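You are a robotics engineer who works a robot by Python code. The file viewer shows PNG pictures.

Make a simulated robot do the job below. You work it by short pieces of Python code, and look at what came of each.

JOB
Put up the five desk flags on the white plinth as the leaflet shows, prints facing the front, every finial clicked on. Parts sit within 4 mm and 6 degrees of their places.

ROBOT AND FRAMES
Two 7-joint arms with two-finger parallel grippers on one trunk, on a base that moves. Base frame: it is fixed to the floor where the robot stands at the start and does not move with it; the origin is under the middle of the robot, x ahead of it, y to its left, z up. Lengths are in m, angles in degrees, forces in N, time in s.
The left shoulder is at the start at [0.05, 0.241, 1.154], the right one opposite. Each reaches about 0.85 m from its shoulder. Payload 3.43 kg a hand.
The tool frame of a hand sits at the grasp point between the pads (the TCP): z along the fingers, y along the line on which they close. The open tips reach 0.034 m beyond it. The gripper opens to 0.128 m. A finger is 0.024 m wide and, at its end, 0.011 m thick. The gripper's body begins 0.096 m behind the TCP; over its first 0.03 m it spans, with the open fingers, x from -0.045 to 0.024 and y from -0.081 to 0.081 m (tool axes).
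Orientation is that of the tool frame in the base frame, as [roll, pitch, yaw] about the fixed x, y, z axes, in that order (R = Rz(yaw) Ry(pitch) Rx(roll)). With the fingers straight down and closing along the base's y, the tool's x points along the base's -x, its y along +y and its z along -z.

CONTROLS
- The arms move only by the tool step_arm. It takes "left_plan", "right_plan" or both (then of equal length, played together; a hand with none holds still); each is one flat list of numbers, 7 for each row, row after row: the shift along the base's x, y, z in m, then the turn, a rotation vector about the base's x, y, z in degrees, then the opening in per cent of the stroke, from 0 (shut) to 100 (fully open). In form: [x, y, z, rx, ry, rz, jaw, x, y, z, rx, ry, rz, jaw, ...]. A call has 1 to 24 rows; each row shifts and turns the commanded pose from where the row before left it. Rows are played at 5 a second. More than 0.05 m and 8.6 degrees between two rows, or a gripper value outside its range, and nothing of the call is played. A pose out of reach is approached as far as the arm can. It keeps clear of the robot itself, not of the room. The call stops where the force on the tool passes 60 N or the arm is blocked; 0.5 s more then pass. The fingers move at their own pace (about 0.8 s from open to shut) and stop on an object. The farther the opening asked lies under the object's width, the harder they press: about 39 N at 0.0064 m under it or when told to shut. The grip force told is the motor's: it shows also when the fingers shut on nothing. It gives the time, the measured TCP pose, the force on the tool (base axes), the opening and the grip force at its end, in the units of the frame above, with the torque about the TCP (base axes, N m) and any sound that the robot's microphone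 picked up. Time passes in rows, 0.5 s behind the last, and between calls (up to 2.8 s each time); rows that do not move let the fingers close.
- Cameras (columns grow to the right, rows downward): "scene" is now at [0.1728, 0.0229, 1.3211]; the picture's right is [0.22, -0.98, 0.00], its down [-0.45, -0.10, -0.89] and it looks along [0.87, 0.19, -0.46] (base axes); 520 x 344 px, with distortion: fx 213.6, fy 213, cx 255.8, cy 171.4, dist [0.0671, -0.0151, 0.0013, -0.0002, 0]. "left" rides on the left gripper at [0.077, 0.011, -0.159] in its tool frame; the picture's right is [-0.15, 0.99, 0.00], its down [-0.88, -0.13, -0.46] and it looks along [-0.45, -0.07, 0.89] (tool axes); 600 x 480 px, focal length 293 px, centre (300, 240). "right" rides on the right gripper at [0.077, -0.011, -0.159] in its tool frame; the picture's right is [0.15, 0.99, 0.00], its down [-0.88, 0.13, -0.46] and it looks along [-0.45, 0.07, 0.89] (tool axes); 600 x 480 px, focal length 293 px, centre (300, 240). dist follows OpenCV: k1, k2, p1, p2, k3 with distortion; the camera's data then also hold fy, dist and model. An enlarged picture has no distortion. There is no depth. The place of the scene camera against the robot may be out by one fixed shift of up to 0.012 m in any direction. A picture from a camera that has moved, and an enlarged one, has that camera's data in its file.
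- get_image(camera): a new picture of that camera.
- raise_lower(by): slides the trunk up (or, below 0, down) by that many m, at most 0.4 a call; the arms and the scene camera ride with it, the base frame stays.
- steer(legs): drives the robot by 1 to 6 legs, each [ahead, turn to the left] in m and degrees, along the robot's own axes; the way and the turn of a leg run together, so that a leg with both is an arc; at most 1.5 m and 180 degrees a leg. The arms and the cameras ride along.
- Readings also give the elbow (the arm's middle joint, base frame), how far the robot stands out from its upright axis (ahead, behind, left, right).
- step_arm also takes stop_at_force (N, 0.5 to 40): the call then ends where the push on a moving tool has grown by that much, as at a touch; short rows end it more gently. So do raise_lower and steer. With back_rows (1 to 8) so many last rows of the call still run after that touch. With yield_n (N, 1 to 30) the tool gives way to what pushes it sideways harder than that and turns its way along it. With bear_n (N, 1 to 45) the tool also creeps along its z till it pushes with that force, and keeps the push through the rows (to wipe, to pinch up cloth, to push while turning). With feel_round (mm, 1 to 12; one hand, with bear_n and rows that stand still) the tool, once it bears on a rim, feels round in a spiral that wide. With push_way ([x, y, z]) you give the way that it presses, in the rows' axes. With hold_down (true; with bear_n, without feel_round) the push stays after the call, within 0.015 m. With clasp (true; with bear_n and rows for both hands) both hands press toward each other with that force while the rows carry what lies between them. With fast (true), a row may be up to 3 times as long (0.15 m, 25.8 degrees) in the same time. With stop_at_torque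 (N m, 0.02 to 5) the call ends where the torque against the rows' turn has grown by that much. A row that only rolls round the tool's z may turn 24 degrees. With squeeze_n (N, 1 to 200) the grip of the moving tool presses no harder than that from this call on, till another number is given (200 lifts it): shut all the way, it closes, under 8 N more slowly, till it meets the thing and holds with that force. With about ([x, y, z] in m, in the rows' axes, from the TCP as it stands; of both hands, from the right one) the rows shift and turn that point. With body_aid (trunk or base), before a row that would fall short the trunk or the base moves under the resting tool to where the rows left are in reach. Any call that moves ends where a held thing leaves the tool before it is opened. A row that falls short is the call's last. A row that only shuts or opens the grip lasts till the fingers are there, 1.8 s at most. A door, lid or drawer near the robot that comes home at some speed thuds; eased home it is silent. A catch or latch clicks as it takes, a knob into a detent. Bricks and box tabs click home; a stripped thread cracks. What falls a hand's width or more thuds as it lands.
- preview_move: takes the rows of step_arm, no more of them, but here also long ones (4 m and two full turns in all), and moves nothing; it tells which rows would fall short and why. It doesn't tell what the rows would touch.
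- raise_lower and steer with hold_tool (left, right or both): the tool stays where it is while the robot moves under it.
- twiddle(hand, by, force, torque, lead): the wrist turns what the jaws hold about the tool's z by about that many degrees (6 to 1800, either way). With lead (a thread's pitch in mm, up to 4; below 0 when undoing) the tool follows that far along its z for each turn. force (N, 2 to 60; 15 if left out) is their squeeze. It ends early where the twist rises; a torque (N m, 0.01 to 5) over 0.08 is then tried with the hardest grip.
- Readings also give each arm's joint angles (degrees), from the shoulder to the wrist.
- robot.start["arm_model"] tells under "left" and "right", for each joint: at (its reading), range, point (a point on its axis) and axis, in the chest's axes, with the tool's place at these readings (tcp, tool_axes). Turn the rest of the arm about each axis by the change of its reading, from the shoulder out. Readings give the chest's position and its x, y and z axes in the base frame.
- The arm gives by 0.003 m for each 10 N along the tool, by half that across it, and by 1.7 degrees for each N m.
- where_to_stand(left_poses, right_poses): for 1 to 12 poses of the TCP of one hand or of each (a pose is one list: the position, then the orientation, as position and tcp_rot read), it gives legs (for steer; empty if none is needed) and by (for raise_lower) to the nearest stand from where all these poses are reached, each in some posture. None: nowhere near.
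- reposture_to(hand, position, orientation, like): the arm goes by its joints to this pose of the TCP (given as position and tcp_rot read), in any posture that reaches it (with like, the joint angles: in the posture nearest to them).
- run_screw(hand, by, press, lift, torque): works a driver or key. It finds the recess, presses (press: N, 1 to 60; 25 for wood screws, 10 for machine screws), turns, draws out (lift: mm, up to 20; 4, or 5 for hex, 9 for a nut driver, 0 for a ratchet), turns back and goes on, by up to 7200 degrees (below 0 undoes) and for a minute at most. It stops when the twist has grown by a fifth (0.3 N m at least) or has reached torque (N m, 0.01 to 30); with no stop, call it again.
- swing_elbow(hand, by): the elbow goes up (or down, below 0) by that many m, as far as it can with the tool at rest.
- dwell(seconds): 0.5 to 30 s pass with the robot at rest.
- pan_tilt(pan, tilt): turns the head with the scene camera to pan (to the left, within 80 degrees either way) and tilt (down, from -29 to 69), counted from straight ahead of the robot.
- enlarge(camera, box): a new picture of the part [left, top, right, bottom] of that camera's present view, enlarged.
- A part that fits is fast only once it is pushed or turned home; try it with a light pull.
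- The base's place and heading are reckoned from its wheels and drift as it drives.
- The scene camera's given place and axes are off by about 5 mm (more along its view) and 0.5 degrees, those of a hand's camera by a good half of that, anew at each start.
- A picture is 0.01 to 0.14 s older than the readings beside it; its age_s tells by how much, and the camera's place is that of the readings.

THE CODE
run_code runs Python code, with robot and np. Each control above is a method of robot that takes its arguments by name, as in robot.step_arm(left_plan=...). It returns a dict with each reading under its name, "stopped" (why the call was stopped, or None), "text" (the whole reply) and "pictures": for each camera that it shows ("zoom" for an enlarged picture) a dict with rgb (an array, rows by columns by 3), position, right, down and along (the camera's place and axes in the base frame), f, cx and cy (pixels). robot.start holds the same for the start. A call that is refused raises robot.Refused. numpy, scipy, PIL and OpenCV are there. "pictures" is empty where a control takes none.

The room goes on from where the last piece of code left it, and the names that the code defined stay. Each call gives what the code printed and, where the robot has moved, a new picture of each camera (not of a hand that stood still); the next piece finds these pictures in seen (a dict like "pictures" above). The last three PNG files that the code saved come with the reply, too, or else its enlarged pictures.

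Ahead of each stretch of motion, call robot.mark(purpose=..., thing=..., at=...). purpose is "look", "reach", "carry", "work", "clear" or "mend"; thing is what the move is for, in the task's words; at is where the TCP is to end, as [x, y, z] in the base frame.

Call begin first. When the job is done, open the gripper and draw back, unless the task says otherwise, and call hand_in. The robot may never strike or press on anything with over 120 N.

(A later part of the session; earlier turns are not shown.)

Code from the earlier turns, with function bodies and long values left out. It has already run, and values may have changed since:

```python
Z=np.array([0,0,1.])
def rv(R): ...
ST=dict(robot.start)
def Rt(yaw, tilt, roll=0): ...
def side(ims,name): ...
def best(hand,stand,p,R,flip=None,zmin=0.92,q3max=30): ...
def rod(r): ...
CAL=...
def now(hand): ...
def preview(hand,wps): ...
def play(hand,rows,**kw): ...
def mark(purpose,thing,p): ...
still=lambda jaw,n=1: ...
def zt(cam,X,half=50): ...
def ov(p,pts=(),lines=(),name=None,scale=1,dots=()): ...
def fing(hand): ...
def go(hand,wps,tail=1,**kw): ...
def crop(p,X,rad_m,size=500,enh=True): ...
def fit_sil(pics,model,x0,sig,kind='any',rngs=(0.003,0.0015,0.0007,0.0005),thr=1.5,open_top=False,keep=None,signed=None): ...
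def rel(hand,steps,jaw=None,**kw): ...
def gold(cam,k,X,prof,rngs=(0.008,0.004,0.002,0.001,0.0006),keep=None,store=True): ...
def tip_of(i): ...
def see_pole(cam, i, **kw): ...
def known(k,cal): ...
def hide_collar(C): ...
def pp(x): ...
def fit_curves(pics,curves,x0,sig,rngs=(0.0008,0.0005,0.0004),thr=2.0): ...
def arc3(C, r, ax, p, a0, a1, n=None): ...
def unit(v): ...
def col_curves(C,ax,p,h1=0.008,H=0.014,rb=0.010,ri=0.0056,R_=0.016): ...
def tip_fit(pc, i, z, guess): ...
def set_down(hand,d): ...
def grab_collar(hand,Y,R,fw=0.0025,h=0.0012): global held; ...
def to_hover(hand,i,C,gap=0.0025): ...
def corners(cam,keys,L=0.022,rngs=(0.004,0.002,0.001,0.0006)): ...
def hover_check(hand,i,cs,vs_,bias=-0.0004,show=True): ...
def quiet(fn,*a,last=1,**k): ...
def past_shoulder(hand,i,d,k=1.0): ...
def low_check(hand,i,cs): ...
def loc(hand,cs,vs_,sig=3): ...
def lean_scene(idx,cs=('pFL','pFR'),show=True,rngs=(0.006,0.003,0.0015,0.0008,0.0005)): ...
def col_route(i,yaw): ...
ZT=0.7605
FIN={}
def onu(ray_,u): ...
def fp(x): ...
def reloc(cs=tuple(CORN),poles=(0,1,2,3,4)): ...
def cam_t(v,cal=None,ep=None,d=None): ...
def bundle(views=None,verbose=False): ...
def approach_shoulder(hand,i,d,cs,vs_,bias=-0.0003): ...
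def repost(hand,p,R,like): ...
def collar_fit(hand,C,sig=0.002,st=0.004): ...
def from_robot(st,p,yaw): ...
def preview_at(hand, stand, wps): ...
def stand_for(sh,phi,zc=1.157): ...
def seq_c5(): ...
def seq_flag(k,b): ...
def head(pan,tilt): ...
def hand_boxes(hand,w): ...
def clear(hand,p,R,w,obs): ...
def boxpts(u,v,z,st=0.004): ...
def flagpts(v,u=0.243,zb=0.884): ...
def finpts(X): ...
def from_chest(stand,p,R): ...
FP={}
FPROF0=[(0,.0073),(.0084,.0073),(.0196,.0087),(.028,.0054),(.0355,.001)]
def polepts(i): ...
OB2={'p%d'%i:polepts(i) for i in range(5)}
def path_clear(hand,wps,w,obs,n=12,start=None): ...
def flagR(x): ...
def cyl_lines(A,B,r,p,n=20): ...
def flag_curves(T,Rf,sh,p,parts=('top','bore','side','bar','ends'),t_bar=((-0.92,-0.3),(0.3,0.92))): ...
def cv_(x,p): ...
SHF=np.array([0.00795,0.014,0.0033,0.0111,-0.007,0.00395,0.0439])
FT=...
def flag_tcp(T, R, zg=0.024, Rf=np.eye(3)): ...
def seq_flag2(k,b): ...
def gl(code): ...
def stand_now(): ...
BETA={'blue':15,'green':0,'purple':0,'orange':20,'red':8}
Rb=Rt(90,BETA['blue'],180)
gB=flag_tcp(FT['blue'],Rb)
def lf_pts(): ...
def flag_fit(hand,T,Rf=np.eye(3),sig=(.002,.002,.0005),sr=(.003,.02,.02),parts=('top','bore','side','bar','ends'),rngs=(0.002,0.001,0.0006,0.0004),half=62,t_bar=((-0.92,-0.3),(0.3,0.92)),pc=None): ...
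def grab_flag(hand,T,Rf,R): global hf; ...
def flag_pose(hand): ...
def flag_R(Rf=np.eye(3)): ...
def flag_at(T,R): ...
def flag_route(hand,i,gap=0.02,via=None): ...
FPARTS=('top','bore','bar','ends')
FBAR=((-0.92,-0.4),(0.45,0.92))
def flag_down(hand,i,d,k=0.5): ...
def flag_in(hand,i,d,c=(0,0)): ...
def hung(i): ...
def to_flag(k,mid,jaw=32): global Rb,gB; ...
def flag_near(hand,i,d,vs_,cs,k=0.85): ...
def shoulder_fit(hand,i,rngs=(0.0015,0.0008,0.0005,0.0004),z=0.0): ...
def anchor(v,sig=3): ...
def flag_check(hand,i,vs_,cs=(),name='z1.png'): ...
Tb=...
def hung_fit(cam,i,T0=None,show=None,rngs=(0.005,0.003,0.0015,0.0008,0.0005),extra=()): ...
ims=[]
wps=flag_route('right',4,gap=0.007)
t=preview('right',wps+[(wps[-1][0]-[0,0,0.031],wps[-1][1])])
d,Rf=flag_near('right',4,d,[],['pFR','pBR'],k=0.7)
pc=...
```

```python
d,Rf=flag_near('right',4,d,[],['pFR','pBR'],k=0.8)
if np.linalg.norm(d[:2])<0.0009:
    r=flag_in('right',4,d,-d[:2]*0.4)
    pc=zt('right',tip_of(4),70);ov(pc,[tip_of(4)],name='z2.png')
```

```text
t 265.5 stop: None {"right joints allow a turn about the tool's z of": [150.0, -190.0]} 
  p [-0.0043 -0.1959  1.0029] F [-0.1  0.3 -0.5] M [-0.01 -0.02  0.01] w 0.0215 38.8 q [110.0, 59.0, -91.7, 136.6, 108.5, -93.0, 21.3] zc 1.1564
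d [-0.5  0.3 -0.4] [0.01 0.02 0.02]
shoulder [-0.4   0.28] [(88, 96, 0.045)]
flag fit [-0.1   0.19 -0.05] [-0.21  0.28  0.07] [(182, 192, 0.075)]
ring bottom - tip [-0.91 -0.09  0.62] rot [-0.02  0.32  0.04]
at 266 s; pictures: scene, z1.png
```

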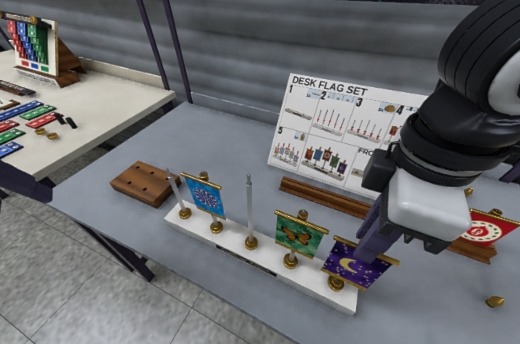

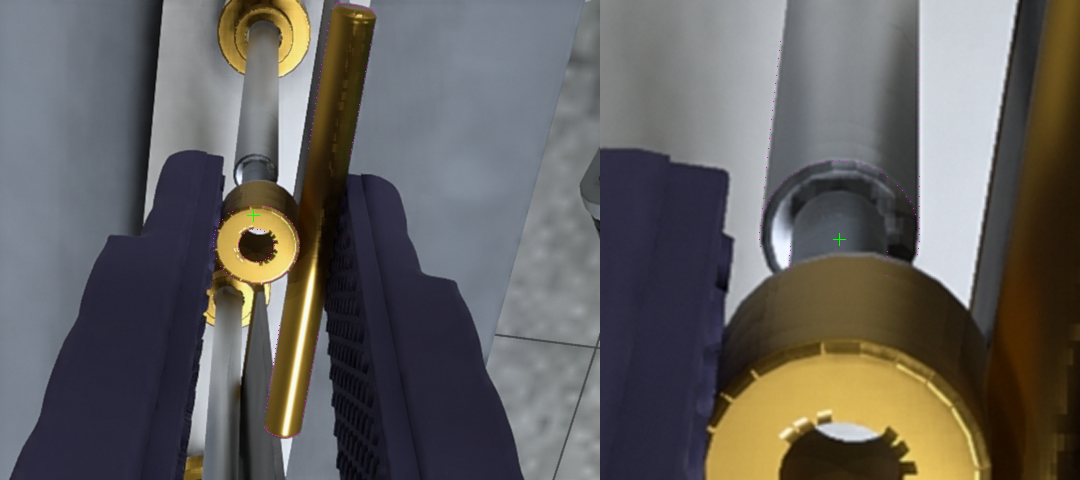

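```python
r=flag_in('right',4,d,(0.0005,0))
pc=zt('right',tip_of(4),70);ov(pc,[tip_of(4)],name='z2.png')
```

```text
t 268.1 stop: stopped in row 10 (right hand): the force on the tool changed by as much as was asked; the commanded pose now lies on the row's line, as far along as the tool got {"right joints allow a turn about the tool's z of": [150.0, -190.0], 'stopped in row 10 (right hand)': "the force on the tool changed by as much as was asked; the commanded pose now lies on the row's line, as far along as the tool got"} 
  p [-0.0035 -0.1953  0.9795] F [ 0.5 -0.4 -1. ] M [-0.03  0.01  0.05] w 0.0215 39.1 q [106.7, 59.4, -93.6, 137.7, 103.9, -90.8, 21.6] zc 1.1564
ring bottom - shoulder [0.15 0.43 0.67]
at 268 s; pictures: scene, right, z2.png
```

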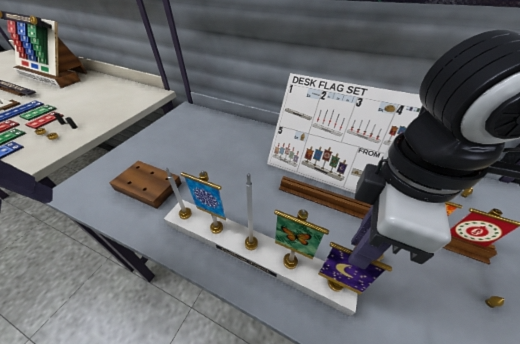

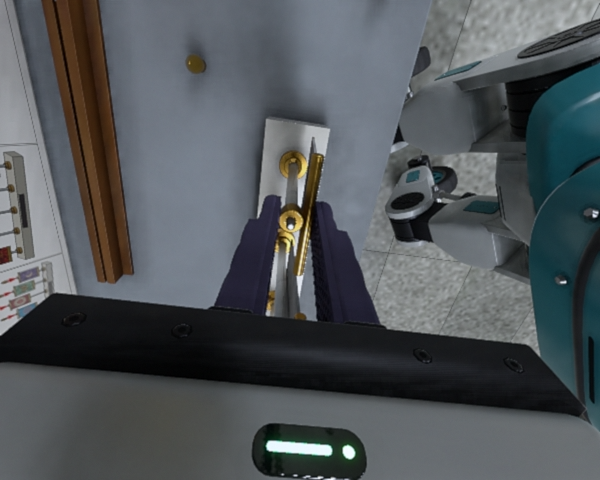

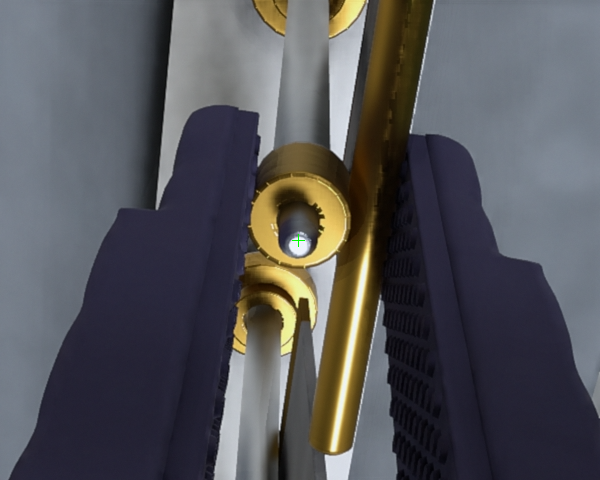

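```python
OB2.pop('purple');OB2['hung4']=hung(4)
BETA['orange']=20
wps,ok=to_flag('orange',[(0.12,-0.28,1.03)])
Rx_=Rt(90,20,180);print(clear('right',flag_tcp(known('V0',CAL)+[0,0,0.014],Rx_),Rx_,0.044,{k:OB2[k] for k in('p1','p2','hung1')}))
```

```text
every row is in reach
[(0.006, 'hung4', 'tip-1', np.float64(0.0)), (0.031, 'p4', 'tip1', np.float64(0.18)), (0.08, 'red', 'tip1', np.float64(1.0)), (0.051, 'red', 'tip1', np.float64(1.0))]
{'p1': (0.057, 'fin-1'), 'p2': (0.038, 'cam'), 'hung1': (0.023, 'fin1')}
at 268 s; pictures: scene
```

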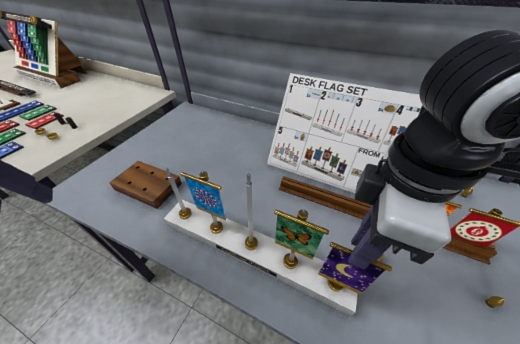

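```python
p,R=now('right');mark('clear','purple flag',p+[0,0,0.055])
r=play('right',still(34,1))
mark('reach','orange flag',gB)
r=go('right',wps,rnd=0.03,tail=2)
Tb,Rf,pc=flag_fit('right',FT['orange'],half=85,parts=FPARTS)
ov(pc,[Tb],fing('right'),dots=pc['dots'],name='z2.png')
lean_scene([0,2],show=False);ims=[]
for i in(3,4):
    T_,Rf_,pc=hung_fit('scene',i);ims.append(ov(crop(pc,T_,0.055,500,False),[tip_of(i)],dots=pc['dots']))
side(ims,'z1.png')
```

```text
t 268.8 stop: None {'left_mean force': [0.03, 0.12, -0.03], 'right_mean force': [0.21, -0.12, 0.09], "right joints allow a turn about the tool's z of": [150.0, -190.0]} 
  p [-0.0034 -0.1953  0.9795] F [ 0.1 -0.1 -0.2] M [0.01 0.03 0.01] w 0.0437 0.2 q [106.7, 59.4, -93.6, 137.7, 103.9, -90.8, 21.6] zc 1.1564
t 271.9 stop: None {'left_mean force': [-0.21, 0.1, 0.13], 'right_mean force': [-0.03, 0.06, -0.34], "right joints allow a turn about the tool's z of": [220.0, -110.0]} 
  p [ 0.2524 -0.3581  0.9345] F [ 0.7 -0.3 -0.5] M [-0.02 -0.01  0.01] w 0.0405 0.0 q [91.6, 88.3, -91.6, 91.9, 106.3, -78.7, -55.0] zc 1.1564
  rows 15 err mm [ 2.3  1.7 -1.4] deg [-0.3   0.37  0.42]
flag fit [-0.2   0.09 -0.36] [-0.18 -1.43 -0.69] [(184, 192, 0.115)]
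pole 0 ['scene'] off mm [ 0.05 -0.29] dz 0.0 [(227, 0.07)]
pole 2 ['scene'] off mm [-0.37  0.49] dz -0.0 [(233, 0.07)]
scene flag 3 ring top off [-4.48 -0.17 -0.  ] rot [ 0.17 -4.13  0.26] [(164, 164, 0.059)]
scene flag 4 ring top off [-2.61  0.18  0.13] rot [-0.46 -3.82 -0.62] [(164, 164, 0.079)]
at 272 s; pictures: scene, right, z2.png, z1.png
```

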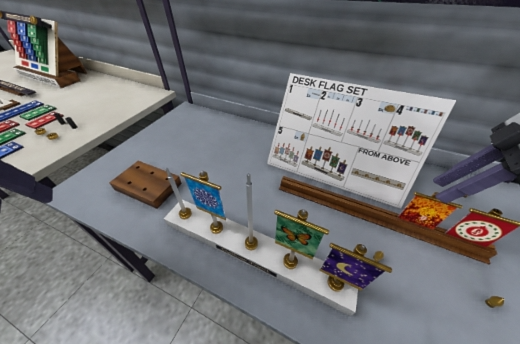

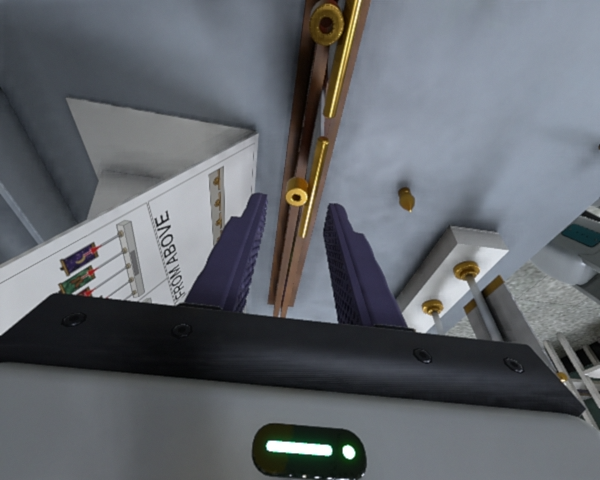

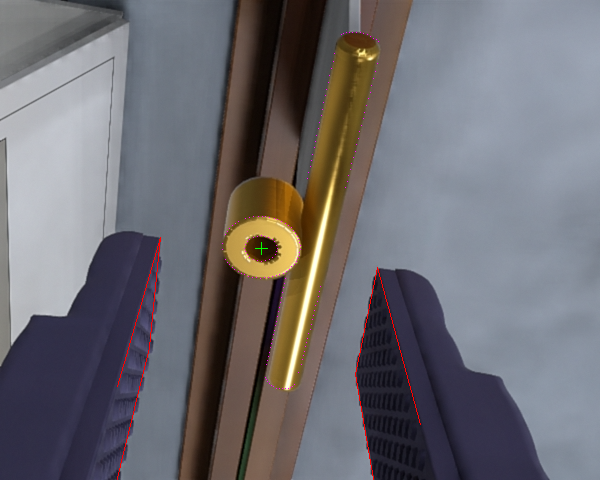

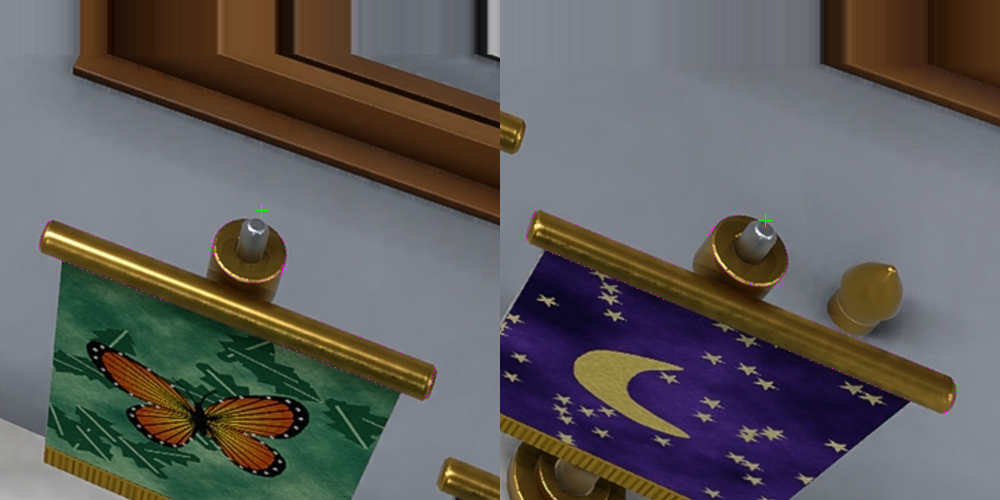

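```python
pc=grab_flag('right',Tb+[0.0005,0.0003,0],np.eye(3),Rb)
ov(pc,[],fing('right'),dots=pc['dots'],name='z2.png')
wps=flag_route('right',0,gap=0.007,via=[(0.17,0.0,1.07)])
t=preview('right',wps+[(wps[-1][0]-[0,0,0.031],wps[-1][1])]);print(t)
print(path_clear('right',wps,0.022,{k:OB2[k] for k in OB2 if k not in('orange','p0')}))
```

```text
t 273.5 stop: None {"right joints allow a turn about the tool's z of": [220.0, -110.0]} 
  p [ 0.2486 -0.3595  0.906 ] F [ 0.3 -0.3  0.8] M [-0.02 -0.01  0.01] w 0.0214 39.0 q [88.3, 89.2, -93.4, 93.1, 106.2, -73.2, -56.3] zc 1.1564
grasp err [-1.8 -0.1  0.5]
flag fit [-0.4   0.43 -0.61] [ 0.17 -5.46  1.2 ] [(163, 192, 0.233)]
[-0.0025 -0.005   0.0186] [ 0.1726 -5.4615  1.2038]
every row is in reach
[(0.036, 'red', 'fin1', np.float64(0.0)), (0.065, 'red', 'tip1', np.float64(0.0)), (0.097, 'p1', 'tip1', np.float64(0.64)), (0.11, 'hung1', 'tip-1', np.float64(1.0)), (0.055, 'hung1', 'tip-1', np.float64(1.0)), (0.032, 'hung1', 'fin1', np.float64(1.0))]
at 274 s; pictures: scene, right, z2.png
```

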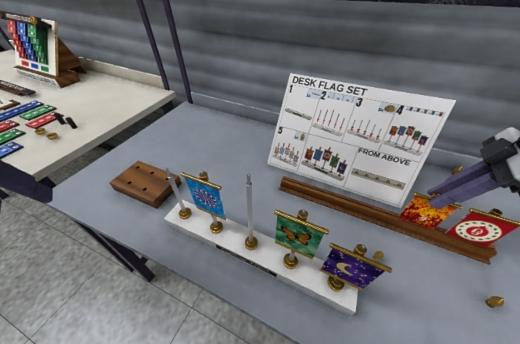

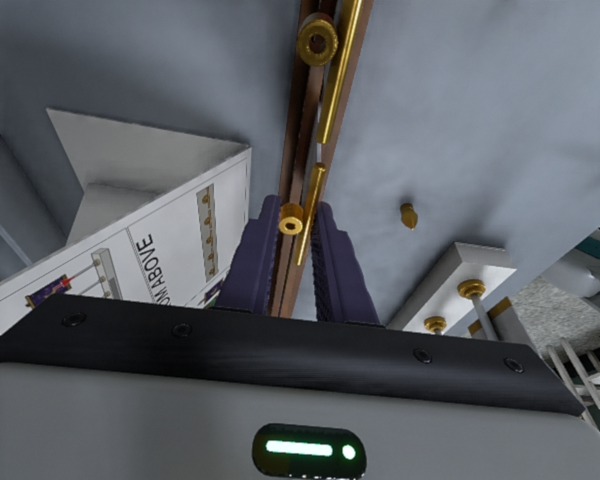

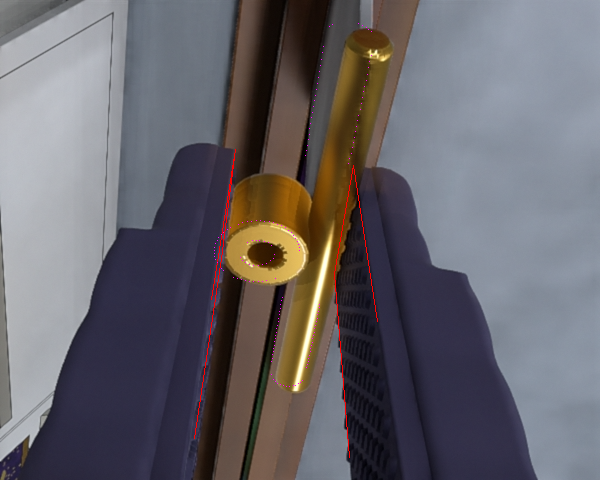

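```python
def refit_held(hand):
    global hf
    p,R=now(hand);c=hf['c'].copy();c[1]=-0.0036
    y=-R[:,1];zf=unit(Z-(Z@y)*y);Rf0=np.c_[y,np.cross(zf,y),zf]
    T2,Rf2,pc=flag_fit(hand,p+R@c,Rf0,sig=(.0005,.001,.0005),sr=(.004,.006,.006),half=85,parts=FPARTS,t_bar=FBAR,rngs=(0.001,0.0006,0.0004))
    hf=dict(c=R.T@(T2-p),R=R.T@Rf2);print(hf['c'],np.degrees(rv(Rf2)));return pc
pc=refit_held('right');ov(pc,[],dots=pc['dots'],name='z2.png')
wps=flag_route('right',0,gap=0.007,via=[(0.17,0.0,1.07)])
t=preview('right',wps+[(wps[-1][0]-[0,0,0.031],wps[-1][1])]);print(t)
Rfh=now('right')[1]@hf['R']
if t.startswith('every') and np.degrees(np.linalg.norm(rv(Rfh)))<1.5:
    mark('carry','orange flag',wps[-1][0]-[0,0,0.03])
    r=go('right',wps,tail=2,vmax=0.036,vend=0.003,rnd=0.028)
    d,Rf=flag_check('right',0,[2],cs=['pBL','pFL'])
```

```text
flag fit [-0.08  0.01  0.04] [-0.03 -0.25 -0.55] [(190, 192, 0.073)]
[-0.0025 -0.0035  0.0186] [-0.0286 -0.364  -0.1527]
every row is in reach
t 278.9 stop: None {"right joints allow a turn about the tool's z of": [160.0, -180.0]} 
  p [-0.0079  0.1892  1.0447] F [-0.4  0.5 -0.1] M [ 0.02 -0.01  0.03] w 0.0214 39.4 q [104.4, 1.5, -89.4, 72.4, 98.8, -75.8, 15.2] zc 1.1571
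t 280.0 stop: None {'left_mean force': [-0.07, 0.06, 0.11], 'right_mean force': [0.27, -0.3, -0.34], "right joints allow a turn about the tool's z of": [160.0, -180.0]} 
  p [-0.0039  0.1881  1.0041] F [-0.8 -0.1  0.5] M [-0.01  0.01  0.03] w 0.0214 39.3 q [100.4, 2.5, -91.4, 74.6, 95.4, -72.5, 15.9] zc 1.1571
  rows 29 err mm [-0.5  0.5 -2.4] deg [-0.06  0.26 -0.17]
right pBL [-0.18 -0.34] (38, 38, 0.02) True
right pFL [ 5.19 -0.36] (29, 38, 0.03) False
pole 2 ['right'] off mm [0. 0.] dz 0.0 []
d [0.1 0.1 0.3] [ 0.01 -0.02 -0.02]
shoulder [-0.16 -0.15] [(94, 96, 0.022)]
flag fit [-0.   -0.15  0.27] [0.23 0.2  0.17] [(190, 192, 0.051)]
ring bottom - tip [-0.39  0.67  5.15] rot [ 0.17  0.45 -0.02]
at 280 s; pictures: scene, right, z2.png, z1.png
```

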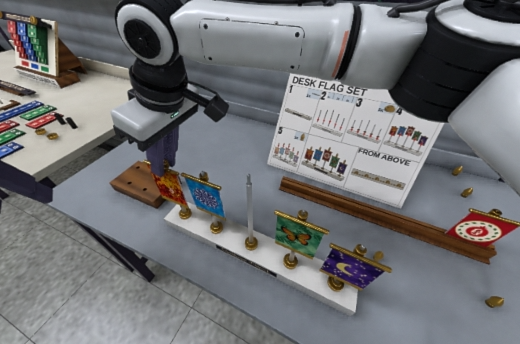

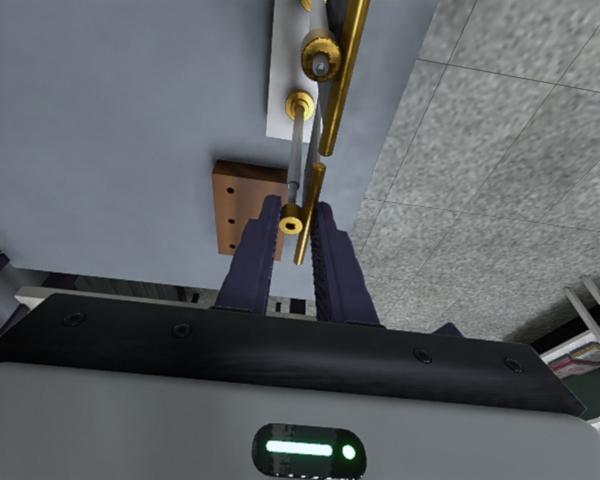

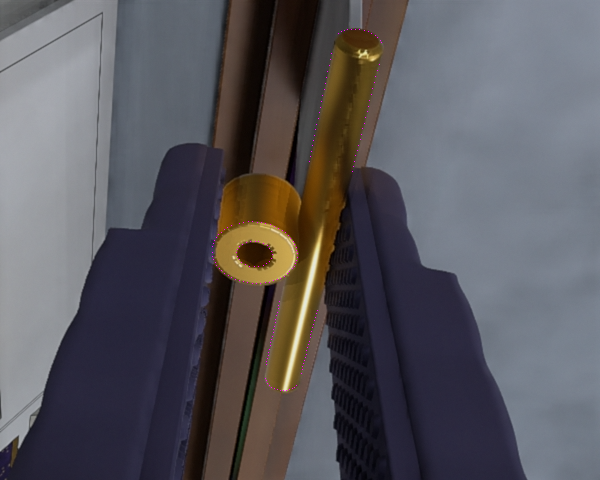

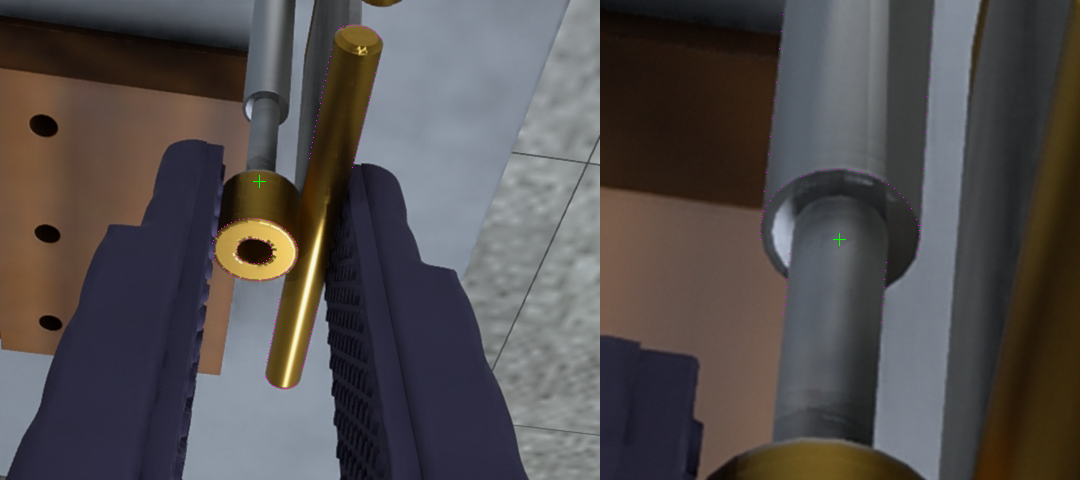

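```python
def flag_in(hand,i,d,c=(0,0)):
    h=max(d[2]-0.001,0.0003)
    rows=[(c[0],c[1],-h),(0,0,-0.0015),(0,0,-0.0025),(0,0,-0.004),(0,0,-0.005),(0,0,-0.005),(0,0,-0.003),(0,0,-0.002),(0,0,-0.0015),(0,0,-0.001),(0,0,-0.001),(0,0,-0.001),(0,0,0)]
    r=rel(hand,rows,stop_at_force=3);T_,Rf=flag_pose(hand)
    print('ring bottom - shoulder',((T_-0.014*Rf[:,2]-known('V%d'%i,CAL))*1000).round(2));return r
r=flag_in('right',0,d,(0.0002,-0.0007))
pc=zt('right',tip_of(0),70);ov(pc,[tip_of(0)],name='z2.png')
```

```text
t 282.8 stop: None {"right joints allow a turn about the tool's z of": [150.0, -180.0]} 
  p [-0.0035  0.1856  0.9754] F [-0.3 -0.1  2.2] M [ 0.05 -0.   -0.02] w 0.0214 38.7 q [97.6, 3.3, -92.9, 76.5, 92.6, -70.0, 17.1] zc 1.1572
ring bottom - shoulder [-0.22 -1.96 -1.09]
at 283 s; pictures: scene, right, z2.png
```

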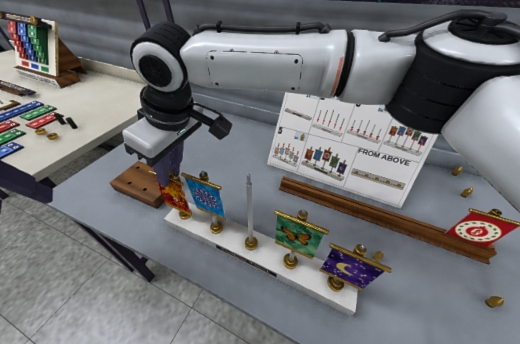

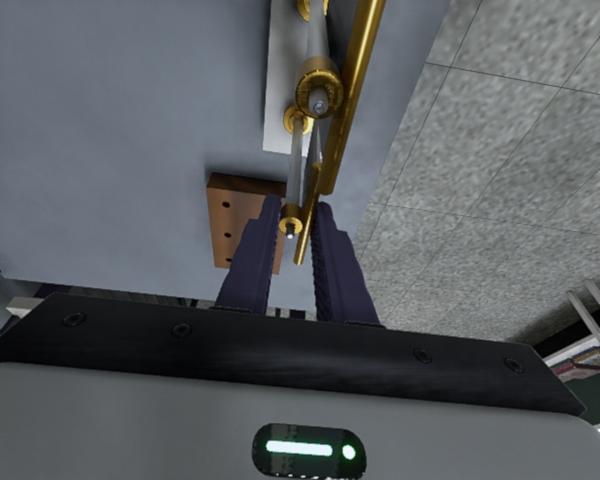

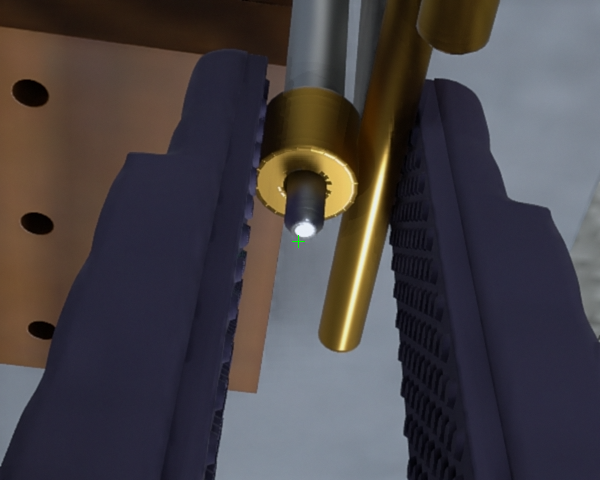

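```python
OB2.pop('orange');OB2['hung0']=hung(0)
for b in(8,15,20):
    BETA['red']=b
    wps,ok=to_flag('red',[(0.11,0.15,1.06),(0.22,-0.3,1.04)])
```

```text
every row is in reach
[(0.006, 'hung0', 'tip-1', np.float64(0.0)), (0.03, 'p0', 'tip-1', np.float64(0.0)), (0.077, 'hung1', 'tip1', np.float64(0.09)), (0.129, 'leaflet', 'fin-1', np.float64(0.36)), (0.158, 'leaflet', 'tip-1', np.float64(1.0))]
every row is in reach
[(0.006, 'hung0', 'tip-1', np.float64(0.0)), (0.03, 'p0', 'tip-1', np.float64(0.0)), (0.077, 'hung1', 'tip1', np.float64(0.09)), (0.13, 'leaflet', 'tip-1', np.float64(0.36)), (0.158, 'leaflet', 'tip-1', np.float64(1.0))]
every row is in reach
[(0.006, 'hung0', 'tip-1', np.float64(0.0)), (0.03, 'p0', 'tip-1', np.float64(0.0)), (0.077, 'hung1', 'tip1', np.float64(0.09)), (0.13, 'leaflet', 'tip-1', np.float64(0.36)), (0.158, 'leaflet', 'tip-1', np.float64(0.91))]
at 283 s; pictures: scene
```

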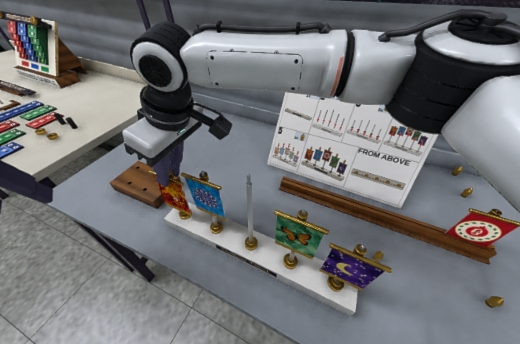

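```python
BETA['red']=15
wps,ok=to_flag('red',[(0.11,0.15,1.06),(0.22,-0.3,1.04)])
p,R=now('right');mark('clear','orange flag',p+[0,0,0.055])
r=play('right',still(34,1))
mark('reach','red flag',gB)
r=go('right',wps,rnd=0.04,tail=2,vmax=0.045)
Tb,Rf,pc=flag_fit('right',FT['red'],half=85,parts=FPARTS)
ov(pc,[Tb],fing('right'),dots=pc['dots'],name='z2.png')
lean_scene([2],show=False);ims=[]
for i in(0,1):
    T_,Rf_,pc=hung_fit('scene',i,T0=known('V%d'%i,CAL)+[-0.0015,0,0.0143],rngs=(0.002,0.0012,0.0008,0.0005));ims.append(ov(crop(pc,T_,0.055,500,False),[tip_of(i)],dots=pc['dots']))
side(ims,'z1.png')
```

```text
every row is in reach
[(0.006, 'hung0', 'tip-1', np.float64(0.0)), (0.03, 'p0', 'tip-1', np.float64(0.0)), (0.077, 'hung1', 'tip1', np.float64(0.09)), (0.13, 'leaflet', 'tip-1', np.float64(0.36)), (0.158, 'leaflet', 'tip-1', np.float64(1.0))]
t 283.6 stop: None {'left_mean force': [-0.1, 0.15, -0.28], 'right_mean force': [-0.07, -0.03, 1.67], "right joints allow a turn about the tool's z of": [150.0, -180.0]} 
  p [-0.0038  0.1856  0.9738] F [ 0.3 -0.1 -0.9] M [ 0.    0.01 -0.02] w 0.0437 0.0 q [97.5, 3.3, -93.0, 76.6, 92.5, -69.9, 17.2] zc 1.1571
t 288.7 stop: None {"right joints allow a turn about the tool's z of": [230.0, -100.0]} 
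  p [ 0.2507 -0.4611  0.9381] F [-0.1  0.5  0.9] M [ 0.03 -0.01  0.  ] w 0.041 0.0 q [89.4, 96.1, -87.4, 86.8, 103.6, -85.7, -66.3] zc 1.1545
t 289.0 stop: None {'left_mean force': [-0.21, -0.17, 0.06], 'right_mean force': [-0.03, -0.13, -0.04], "right joints allow a turn about the tool's z of": [230.0, -100.0]} 
  p [ 0.2503 -0.4611  0.938 ] F [0.3 0.  0.4] M [ 0.    0.01 -0.03] w 0.041 0.1 q [89.4, 96.1, -87.4, 86.9, 103.5, -85.8, -66.3] zc 1.1545
  rows 25 err mm [-0.  -1.3  1.5] deg [-0.11 -0.17  0.19]
flag fit [-0.17  0.19 -0.57] [ 0.05 -0.75 -0.19] [(188, 192, 0.07)]
pole 2 ['scene'] off mm [-0.38  0.48] dz -0.0 [(236, 0.08)]
scene flag 0 ring top off [-2.44 -0.93  0.12] rot [-0.48 -2.98 -0.13] [(163, 164, 0.095)]
scene flag 1 ring top off [-0.55 -0.15 -0.18] rot [-0.1  -3.35  0.26] [(164, 164, 0.052)]
at 289 s; pictures: scene, right, z2.png, z1.png
```

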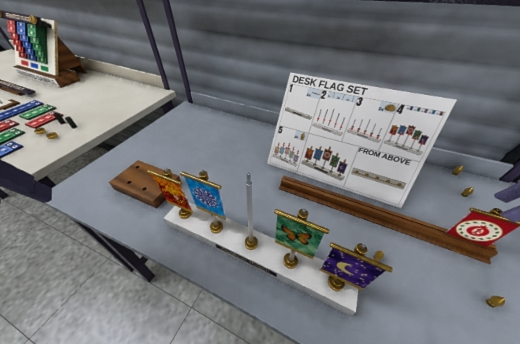

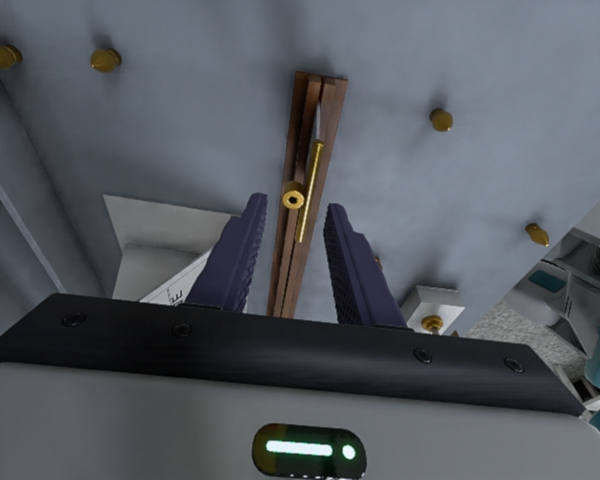

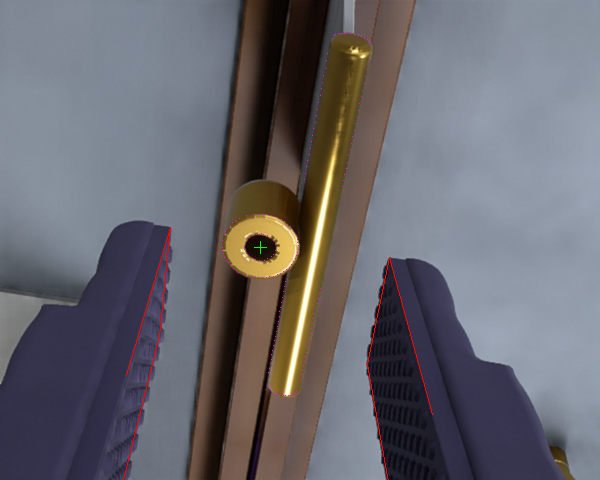

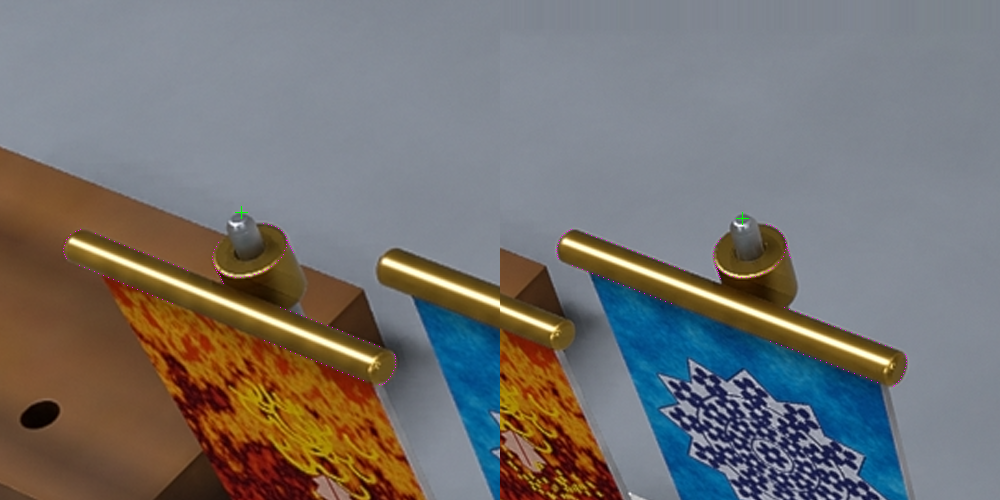

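```python
ims=[]
for k in('f2','f3','f5'):
    Y_,p_=gold('right',k,FIN[k],FPROF0,store=False);FP[k,'C']=p_;FP[k,'Cxy']=Y_;ims.append(ov(crop(p_,Y_+[0,0,0.017],0.028,350,False),dots=p_['dots']))
side(ims,'z1.png')
pc=grab_flag('right',Tb+[0.0003,0,0],np.eye(3),Rb)
pc=refit_held('right');ov(pc,[],dots=pc['dots'],name='z2.png')
wps=flag_route('right',2,gap=0.007,via=[(0.17,-0.25,1.1)])
t=preview('right',wps+[(wps[-1][0]-[0,0,0.031],wps[-1][1])]);print(t)
print(path_clear('right',wps,0.022,{k:OB2[k] for k in OB2 if k not in('red','p2')}))
```

```text
right f2 [ 0.119  -0.4919  0.7605] [(215, 0.16)]
right f3 [-0.0656 -0.3767  0.7605] [(220, 0.1)]
right f5 [ 0.4339 -0.4947  0.7605] [(219, 0.12)]
t 290.7 stop: None {"right joints allow a turn about the tool's z of": [240.0, -100.0]} 
  p [ 0.2505 -0.4584  0.9066] F [ 0.6  0.8 -1. ] M [0.02 0.01 0.02] w 0.0215 39.2 q [86.3, 95.8, -90.3, 87.0, 104.3, -79.9, -67.3] zc 1.1545
grasp err [0.1 1.2 0.7]
flag fit [ 0.13  0.34 -0.15] [ 0.14  0.15 -0.07] [(191, 192, 0.072)]
[-0.0008 -0.0036  0.0179] [ 0.1363  0.1531 -0.0663]
flag fit [-0.02 -0.02  0.03] [ 0.2   0.25 -0.23] [(190, 192, 0.076)]
[-0.0008 -0.0036  0.0178] [ 0.198   0.0905 -0.0797]
every row is in reach
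[(0.156, 'leaflet', 'tip-1', np.float64(0.0)), (0.156, 'leaflet', 'tip-1', np.float64(0.27)), (0.143, 'p3', 'tip1', np.float64(0.55)), (0.178, 'hung3', 'tip1', np.float64(0.27)), (0.112, 'hung3', 'tip1', np.float64(1.0)), (0.066, 'hung3', 'tip1', np.float64(1.0))]
at 291 s; pictures: scene, right, z1.png, z2.png
```

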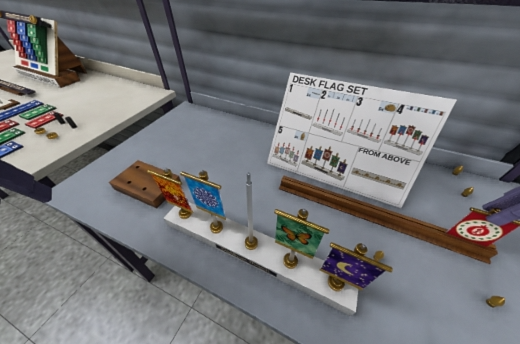

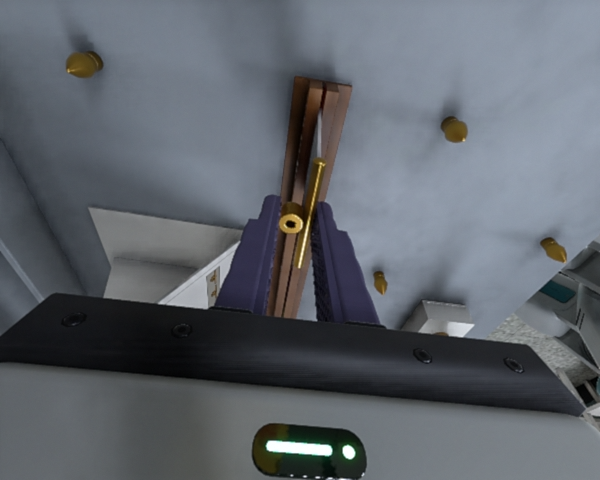

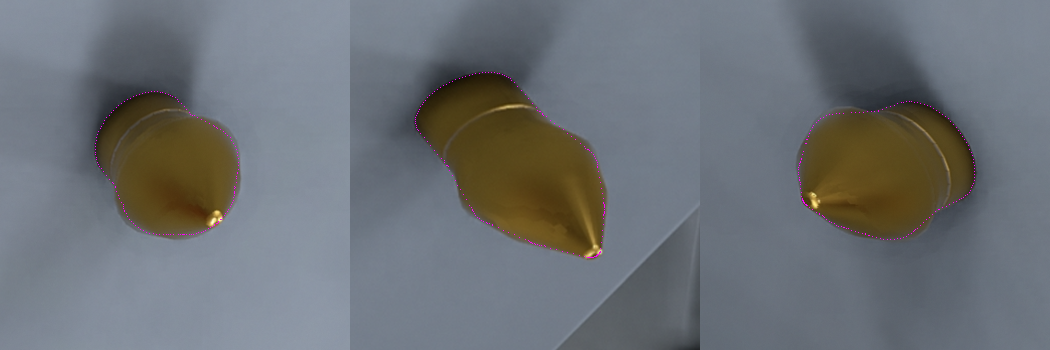

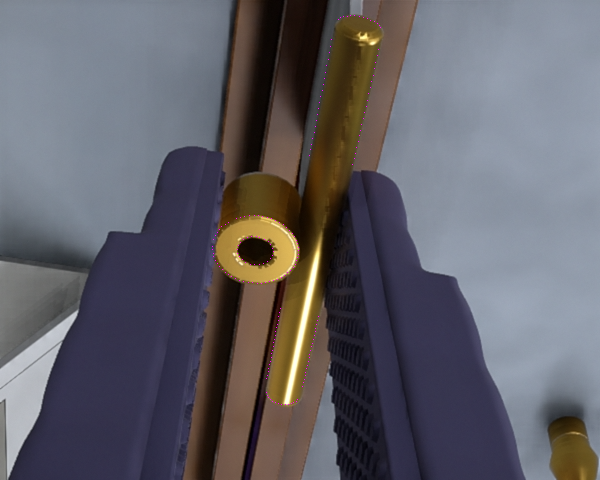

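```python
mark('carry','red flag',wps[-1][0]-[0,0,0.03])
r=go('right',wps,tail=2,vmax=0.036,vend=0.003,rnd=0.028)
d,Rf=flag_check('right',2,[],cs=['pBL'])
```

```text
t 295.9 stop: None {"right joints allow a turn about the tool's z of": [150.0, -200.0]} 
  p [-0.0025 -0.0037  1.0771] F [-0.3 -0.3  0. ] M [-0.01  0.01  0.  ] w 0.0215 39.1 q [105.8, 30.9, -79.1, 109.9, 103.3, -89.6, 25.2] zc 1.1539
t 296.6 stop: None {'left_mean force': [0.14, 0.19, 0.37], 'right_mean force': [0.32, -0.15, -0.07], "right joints allow a turn about the tool's z of": [150.0, -200.0]} 
  p [-0.0026 -0.0033  1.0751] F [ 0.1 -0.  -0.3] M [0.02 0.03 0.01] w 0.0215 38.8 q [105.6, 30.9, -79.2, 110.1, 103.0, -89.4, 25.3] zc 1.1538
  rows 27 err mm [ 1.   2.  -1.8] deg [-0.08  0.13 -0.2 ]
right pBL [-0.    0.48] (2, 38, 0.04) False
d [0. 0. 0.] [0. 0. 0.]
shoulder [0.01 0.89] [(89, 96, 0.034)]
flag fit [-0.01 -0.28  0.48] [0.09 0.45 0.12] [(188, 192, 0.062)]
ring bottom - tip [0.8  0.72 5.7 ] rot [ 0.    0.58 -0.08]
at 297 s; pictures: scene, right, z1.png
```

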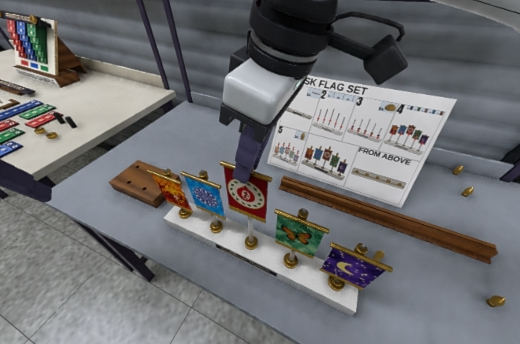

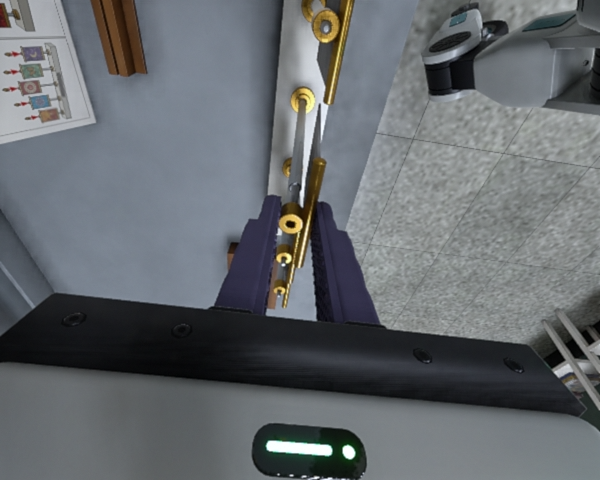

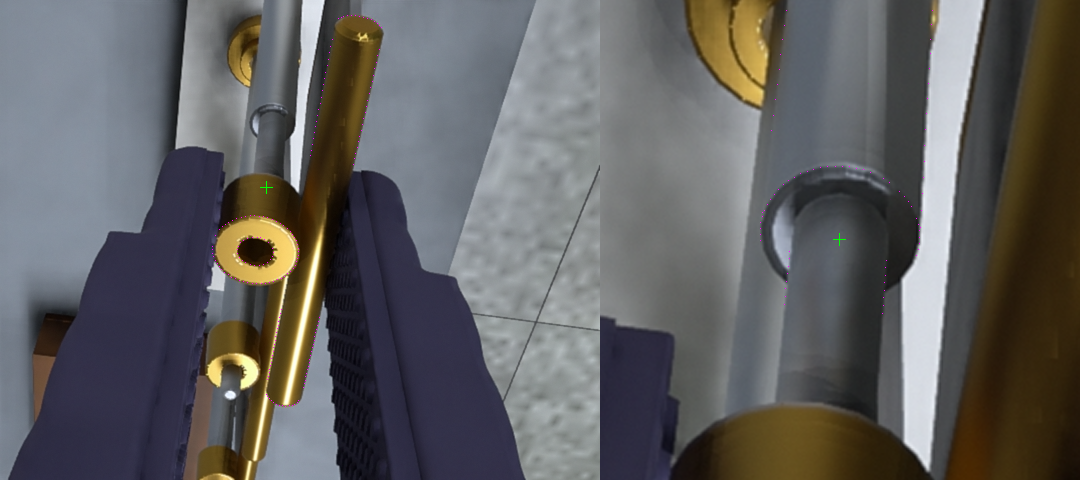

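```python
r=flag_in('right',2,d,(-0.0006,-0.0006))
pc=zt('right',tip_of(2),70);ov(pc,[tip_of(2)],name='z2.png')
```

```text
t 299.8 stop: stopped in row 13 (right hand): the force on the tool changed by as much as was asked; the commanded pose now lies on the row's line, as far along as the tool got {"right joints allow a turn about the tool's z of": [150.0, -200.0], 'stopped in row 13 (right hand)': "the force on the tool changed by as much as was asked; the commanded pose now lies on the row's line, as far along as the tool got"} 
  p [-0.0034 -0.0051  1.0456] F [ 0.4 -0.1  0.3] M [-0.01 -0.02  0.  ] w 0.0215 39.6 q [102.5, 31.9, -80.9, 113.0, 99.5, -87.0, 26.3] zc 1.1538
ring bottom - shoulder [ 0.2   0.14 -1.34]
at 300 s; pictures: scene, right, z2.png
```

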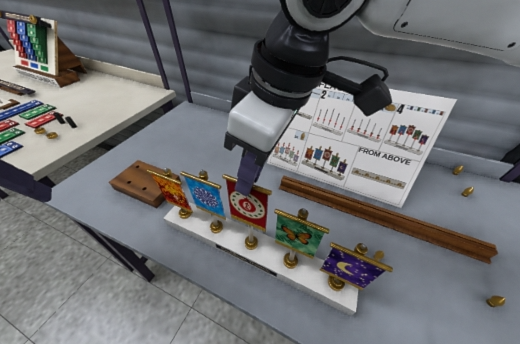

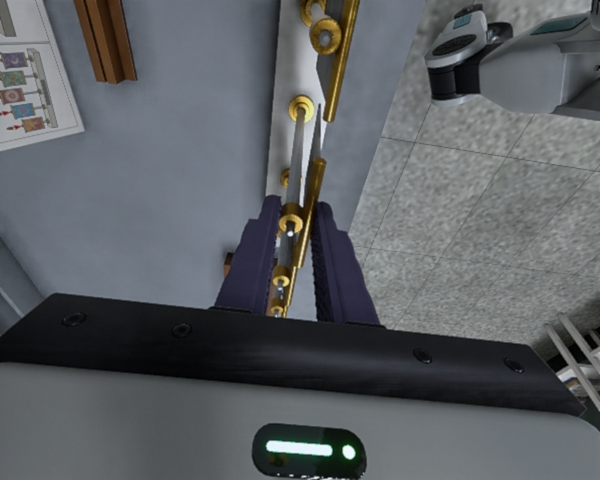

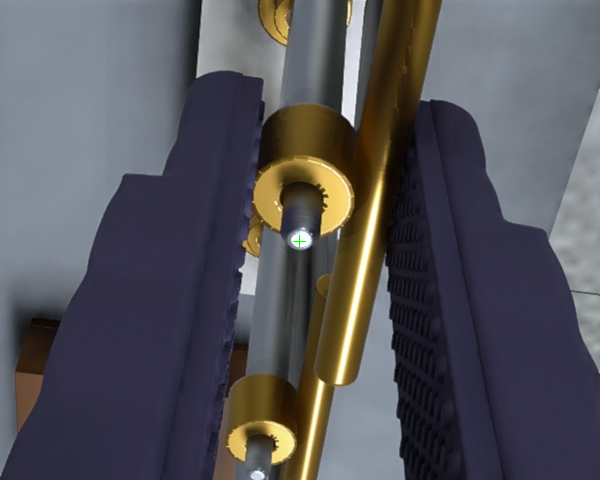

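```python
FIN['f2']=np.array([0.119,-0.4919,ZT]);FIN['f3']=np.array([-0.0656,-0.3767,ZT]);FIN['f5']=np.array([0.4342,-0.4946,ZT]);FIN['f4']=np.array([0.5276,-0.4832,ZT]);FIN['f1']=np.array([0.1145,-0.282,ZT])
def prof_of(y): return [(0,y[0]),(y[1],y[0]),(y[1]+0.0003,y[2]),(y[3],y[2]),(y[4],y[5]),(y[6],y[7]),(y[8],y[9])]
y0=np.array([.0073,.0084,.0070,.013,.0196,.009,.027,.0062,.0355,.001])
pics_=[FP['f5','B'],FP['f5','C'],FP['f5','A']]
x_,info=fit_sil(pics_[:1],lambda x:(FIN['f5']+x[:3],Z,prof_of(y0+x[3:])),np.zeros(13),[.003,.003,.0005]+[.0006,.0002,.0006,.002,.002,.001,.002,.001,.001,.0004],kind='gold',rngs=(0.002,0.001,0.0006,0.0004),thr=2)
print(x_[:3]*1000,np.array(prof_of(y0+x_[3:]))*1000,info)
ov(pics_[0],dots=pics_[0]['dots'],name='z1.png',scale=1.5)
st=stand_now()
def fin_tcp(B,R,zg=0.024): return np.array(B)+[0,0,0.0195]-zg*R[:,2]
for zc in(st[3]-0.08,st[3],st[3]+0.12):
  print('zc',round(zc,3))
  for k in('f1','f2','f3','f5','f4'):
    out=[]
    for tilt in(15,25,35,45,55):
        b=max([(best('right',(st[0],st[1],st[2],zc),fin_tcp(FIN[k],Rt(y,tilt,180)),Rt(y,tilt,180),-1,zmin=0.88,q3max=60)[0],y) for y in range(-60,200,15)])
        out.append((tilt,int(b[0]),b[1]))
    print(' ',k,out)
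```

```text
[0.1988 0.1463 0.0461] [[ 0.      7.3282]
 [ 8.5173  7.3282]
 [ 8.8173  7.2719]
 [11.6402  7.2719]
 [17.1901  9.1817]
 [25.4324  7.0445]
 [35.7076  1.0032]] [(297, 0.03)]
zc 1.074
  f1 [(15, 21, 105), (25, 24, 195), (35, 26, 105), (45, 29, 105), (55, 29, 105)]
  f2 [(15, 10, 165), (25, 11, 135), (35, 11, 120), (45, 13, 105), (55, 12, 90)]
  f3 [(15, -5, 165), (25, 3, 165), (35, 11, 180), (45, 11, 180), (55, 14, 165)]
  f5 [(15, 30, -45), (25, 34, -45), (35, 32, -60), (45, 31, -60), (55, 31, -60)]
  f4 [(15, -99, 195), (25, -99, 195), (35, 37, -15), (45, 38, -30), (55, 37, -45)]
zc 1.154
  f1 [(15, 26, 120), (25, 29, 105), (35, 33, 105), (45, 35, 105), (55, 37, 105)]
  f2 [(15, 22, 60), (25, 25, 60), (35, 23, 75), (45, 24, 75), (55, 25, 75)]
  f3 [(15, 0, 165), (25, 9, 165), (35, 18, 165), (45, 19, 165), (55, 18, 150)]
  f5 [(15, 37, 0), (25, 40, -45), (35, 42, 30), (45, 40, 30), (55, 39, 30)]
  f4 [(15, -99, 195), (25, -99, 195), (35, 23, -15), (45, 42, -15), (55, 43, -15)]
zc 1.274
  f1 [(15, 38, 105), (25, 41, 105), (35, 43, 90), (45, 43, 90), (55, 43, 90)]
  f2 [(15, 33, 135), (25, 34, 45), (35, 34, 45), (45, 34, 60), (55, 34, 60)]
  f3 [(15, 17, 165), (25, 26, 165), (35, 30, 165), (45, 31, 150), (55, 29, 150)]
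  f5 [(15, -99, 195), (25, 35, -15), (35, 49, -15), (45, 51, -30), (55, 51, -30)]
  f4 [(15, -99, 195), (25, -99, 195), (35, -99, 195), (45, -99, 195), (55, -99, 195)]
at 300 s; pictures: z1.png
```

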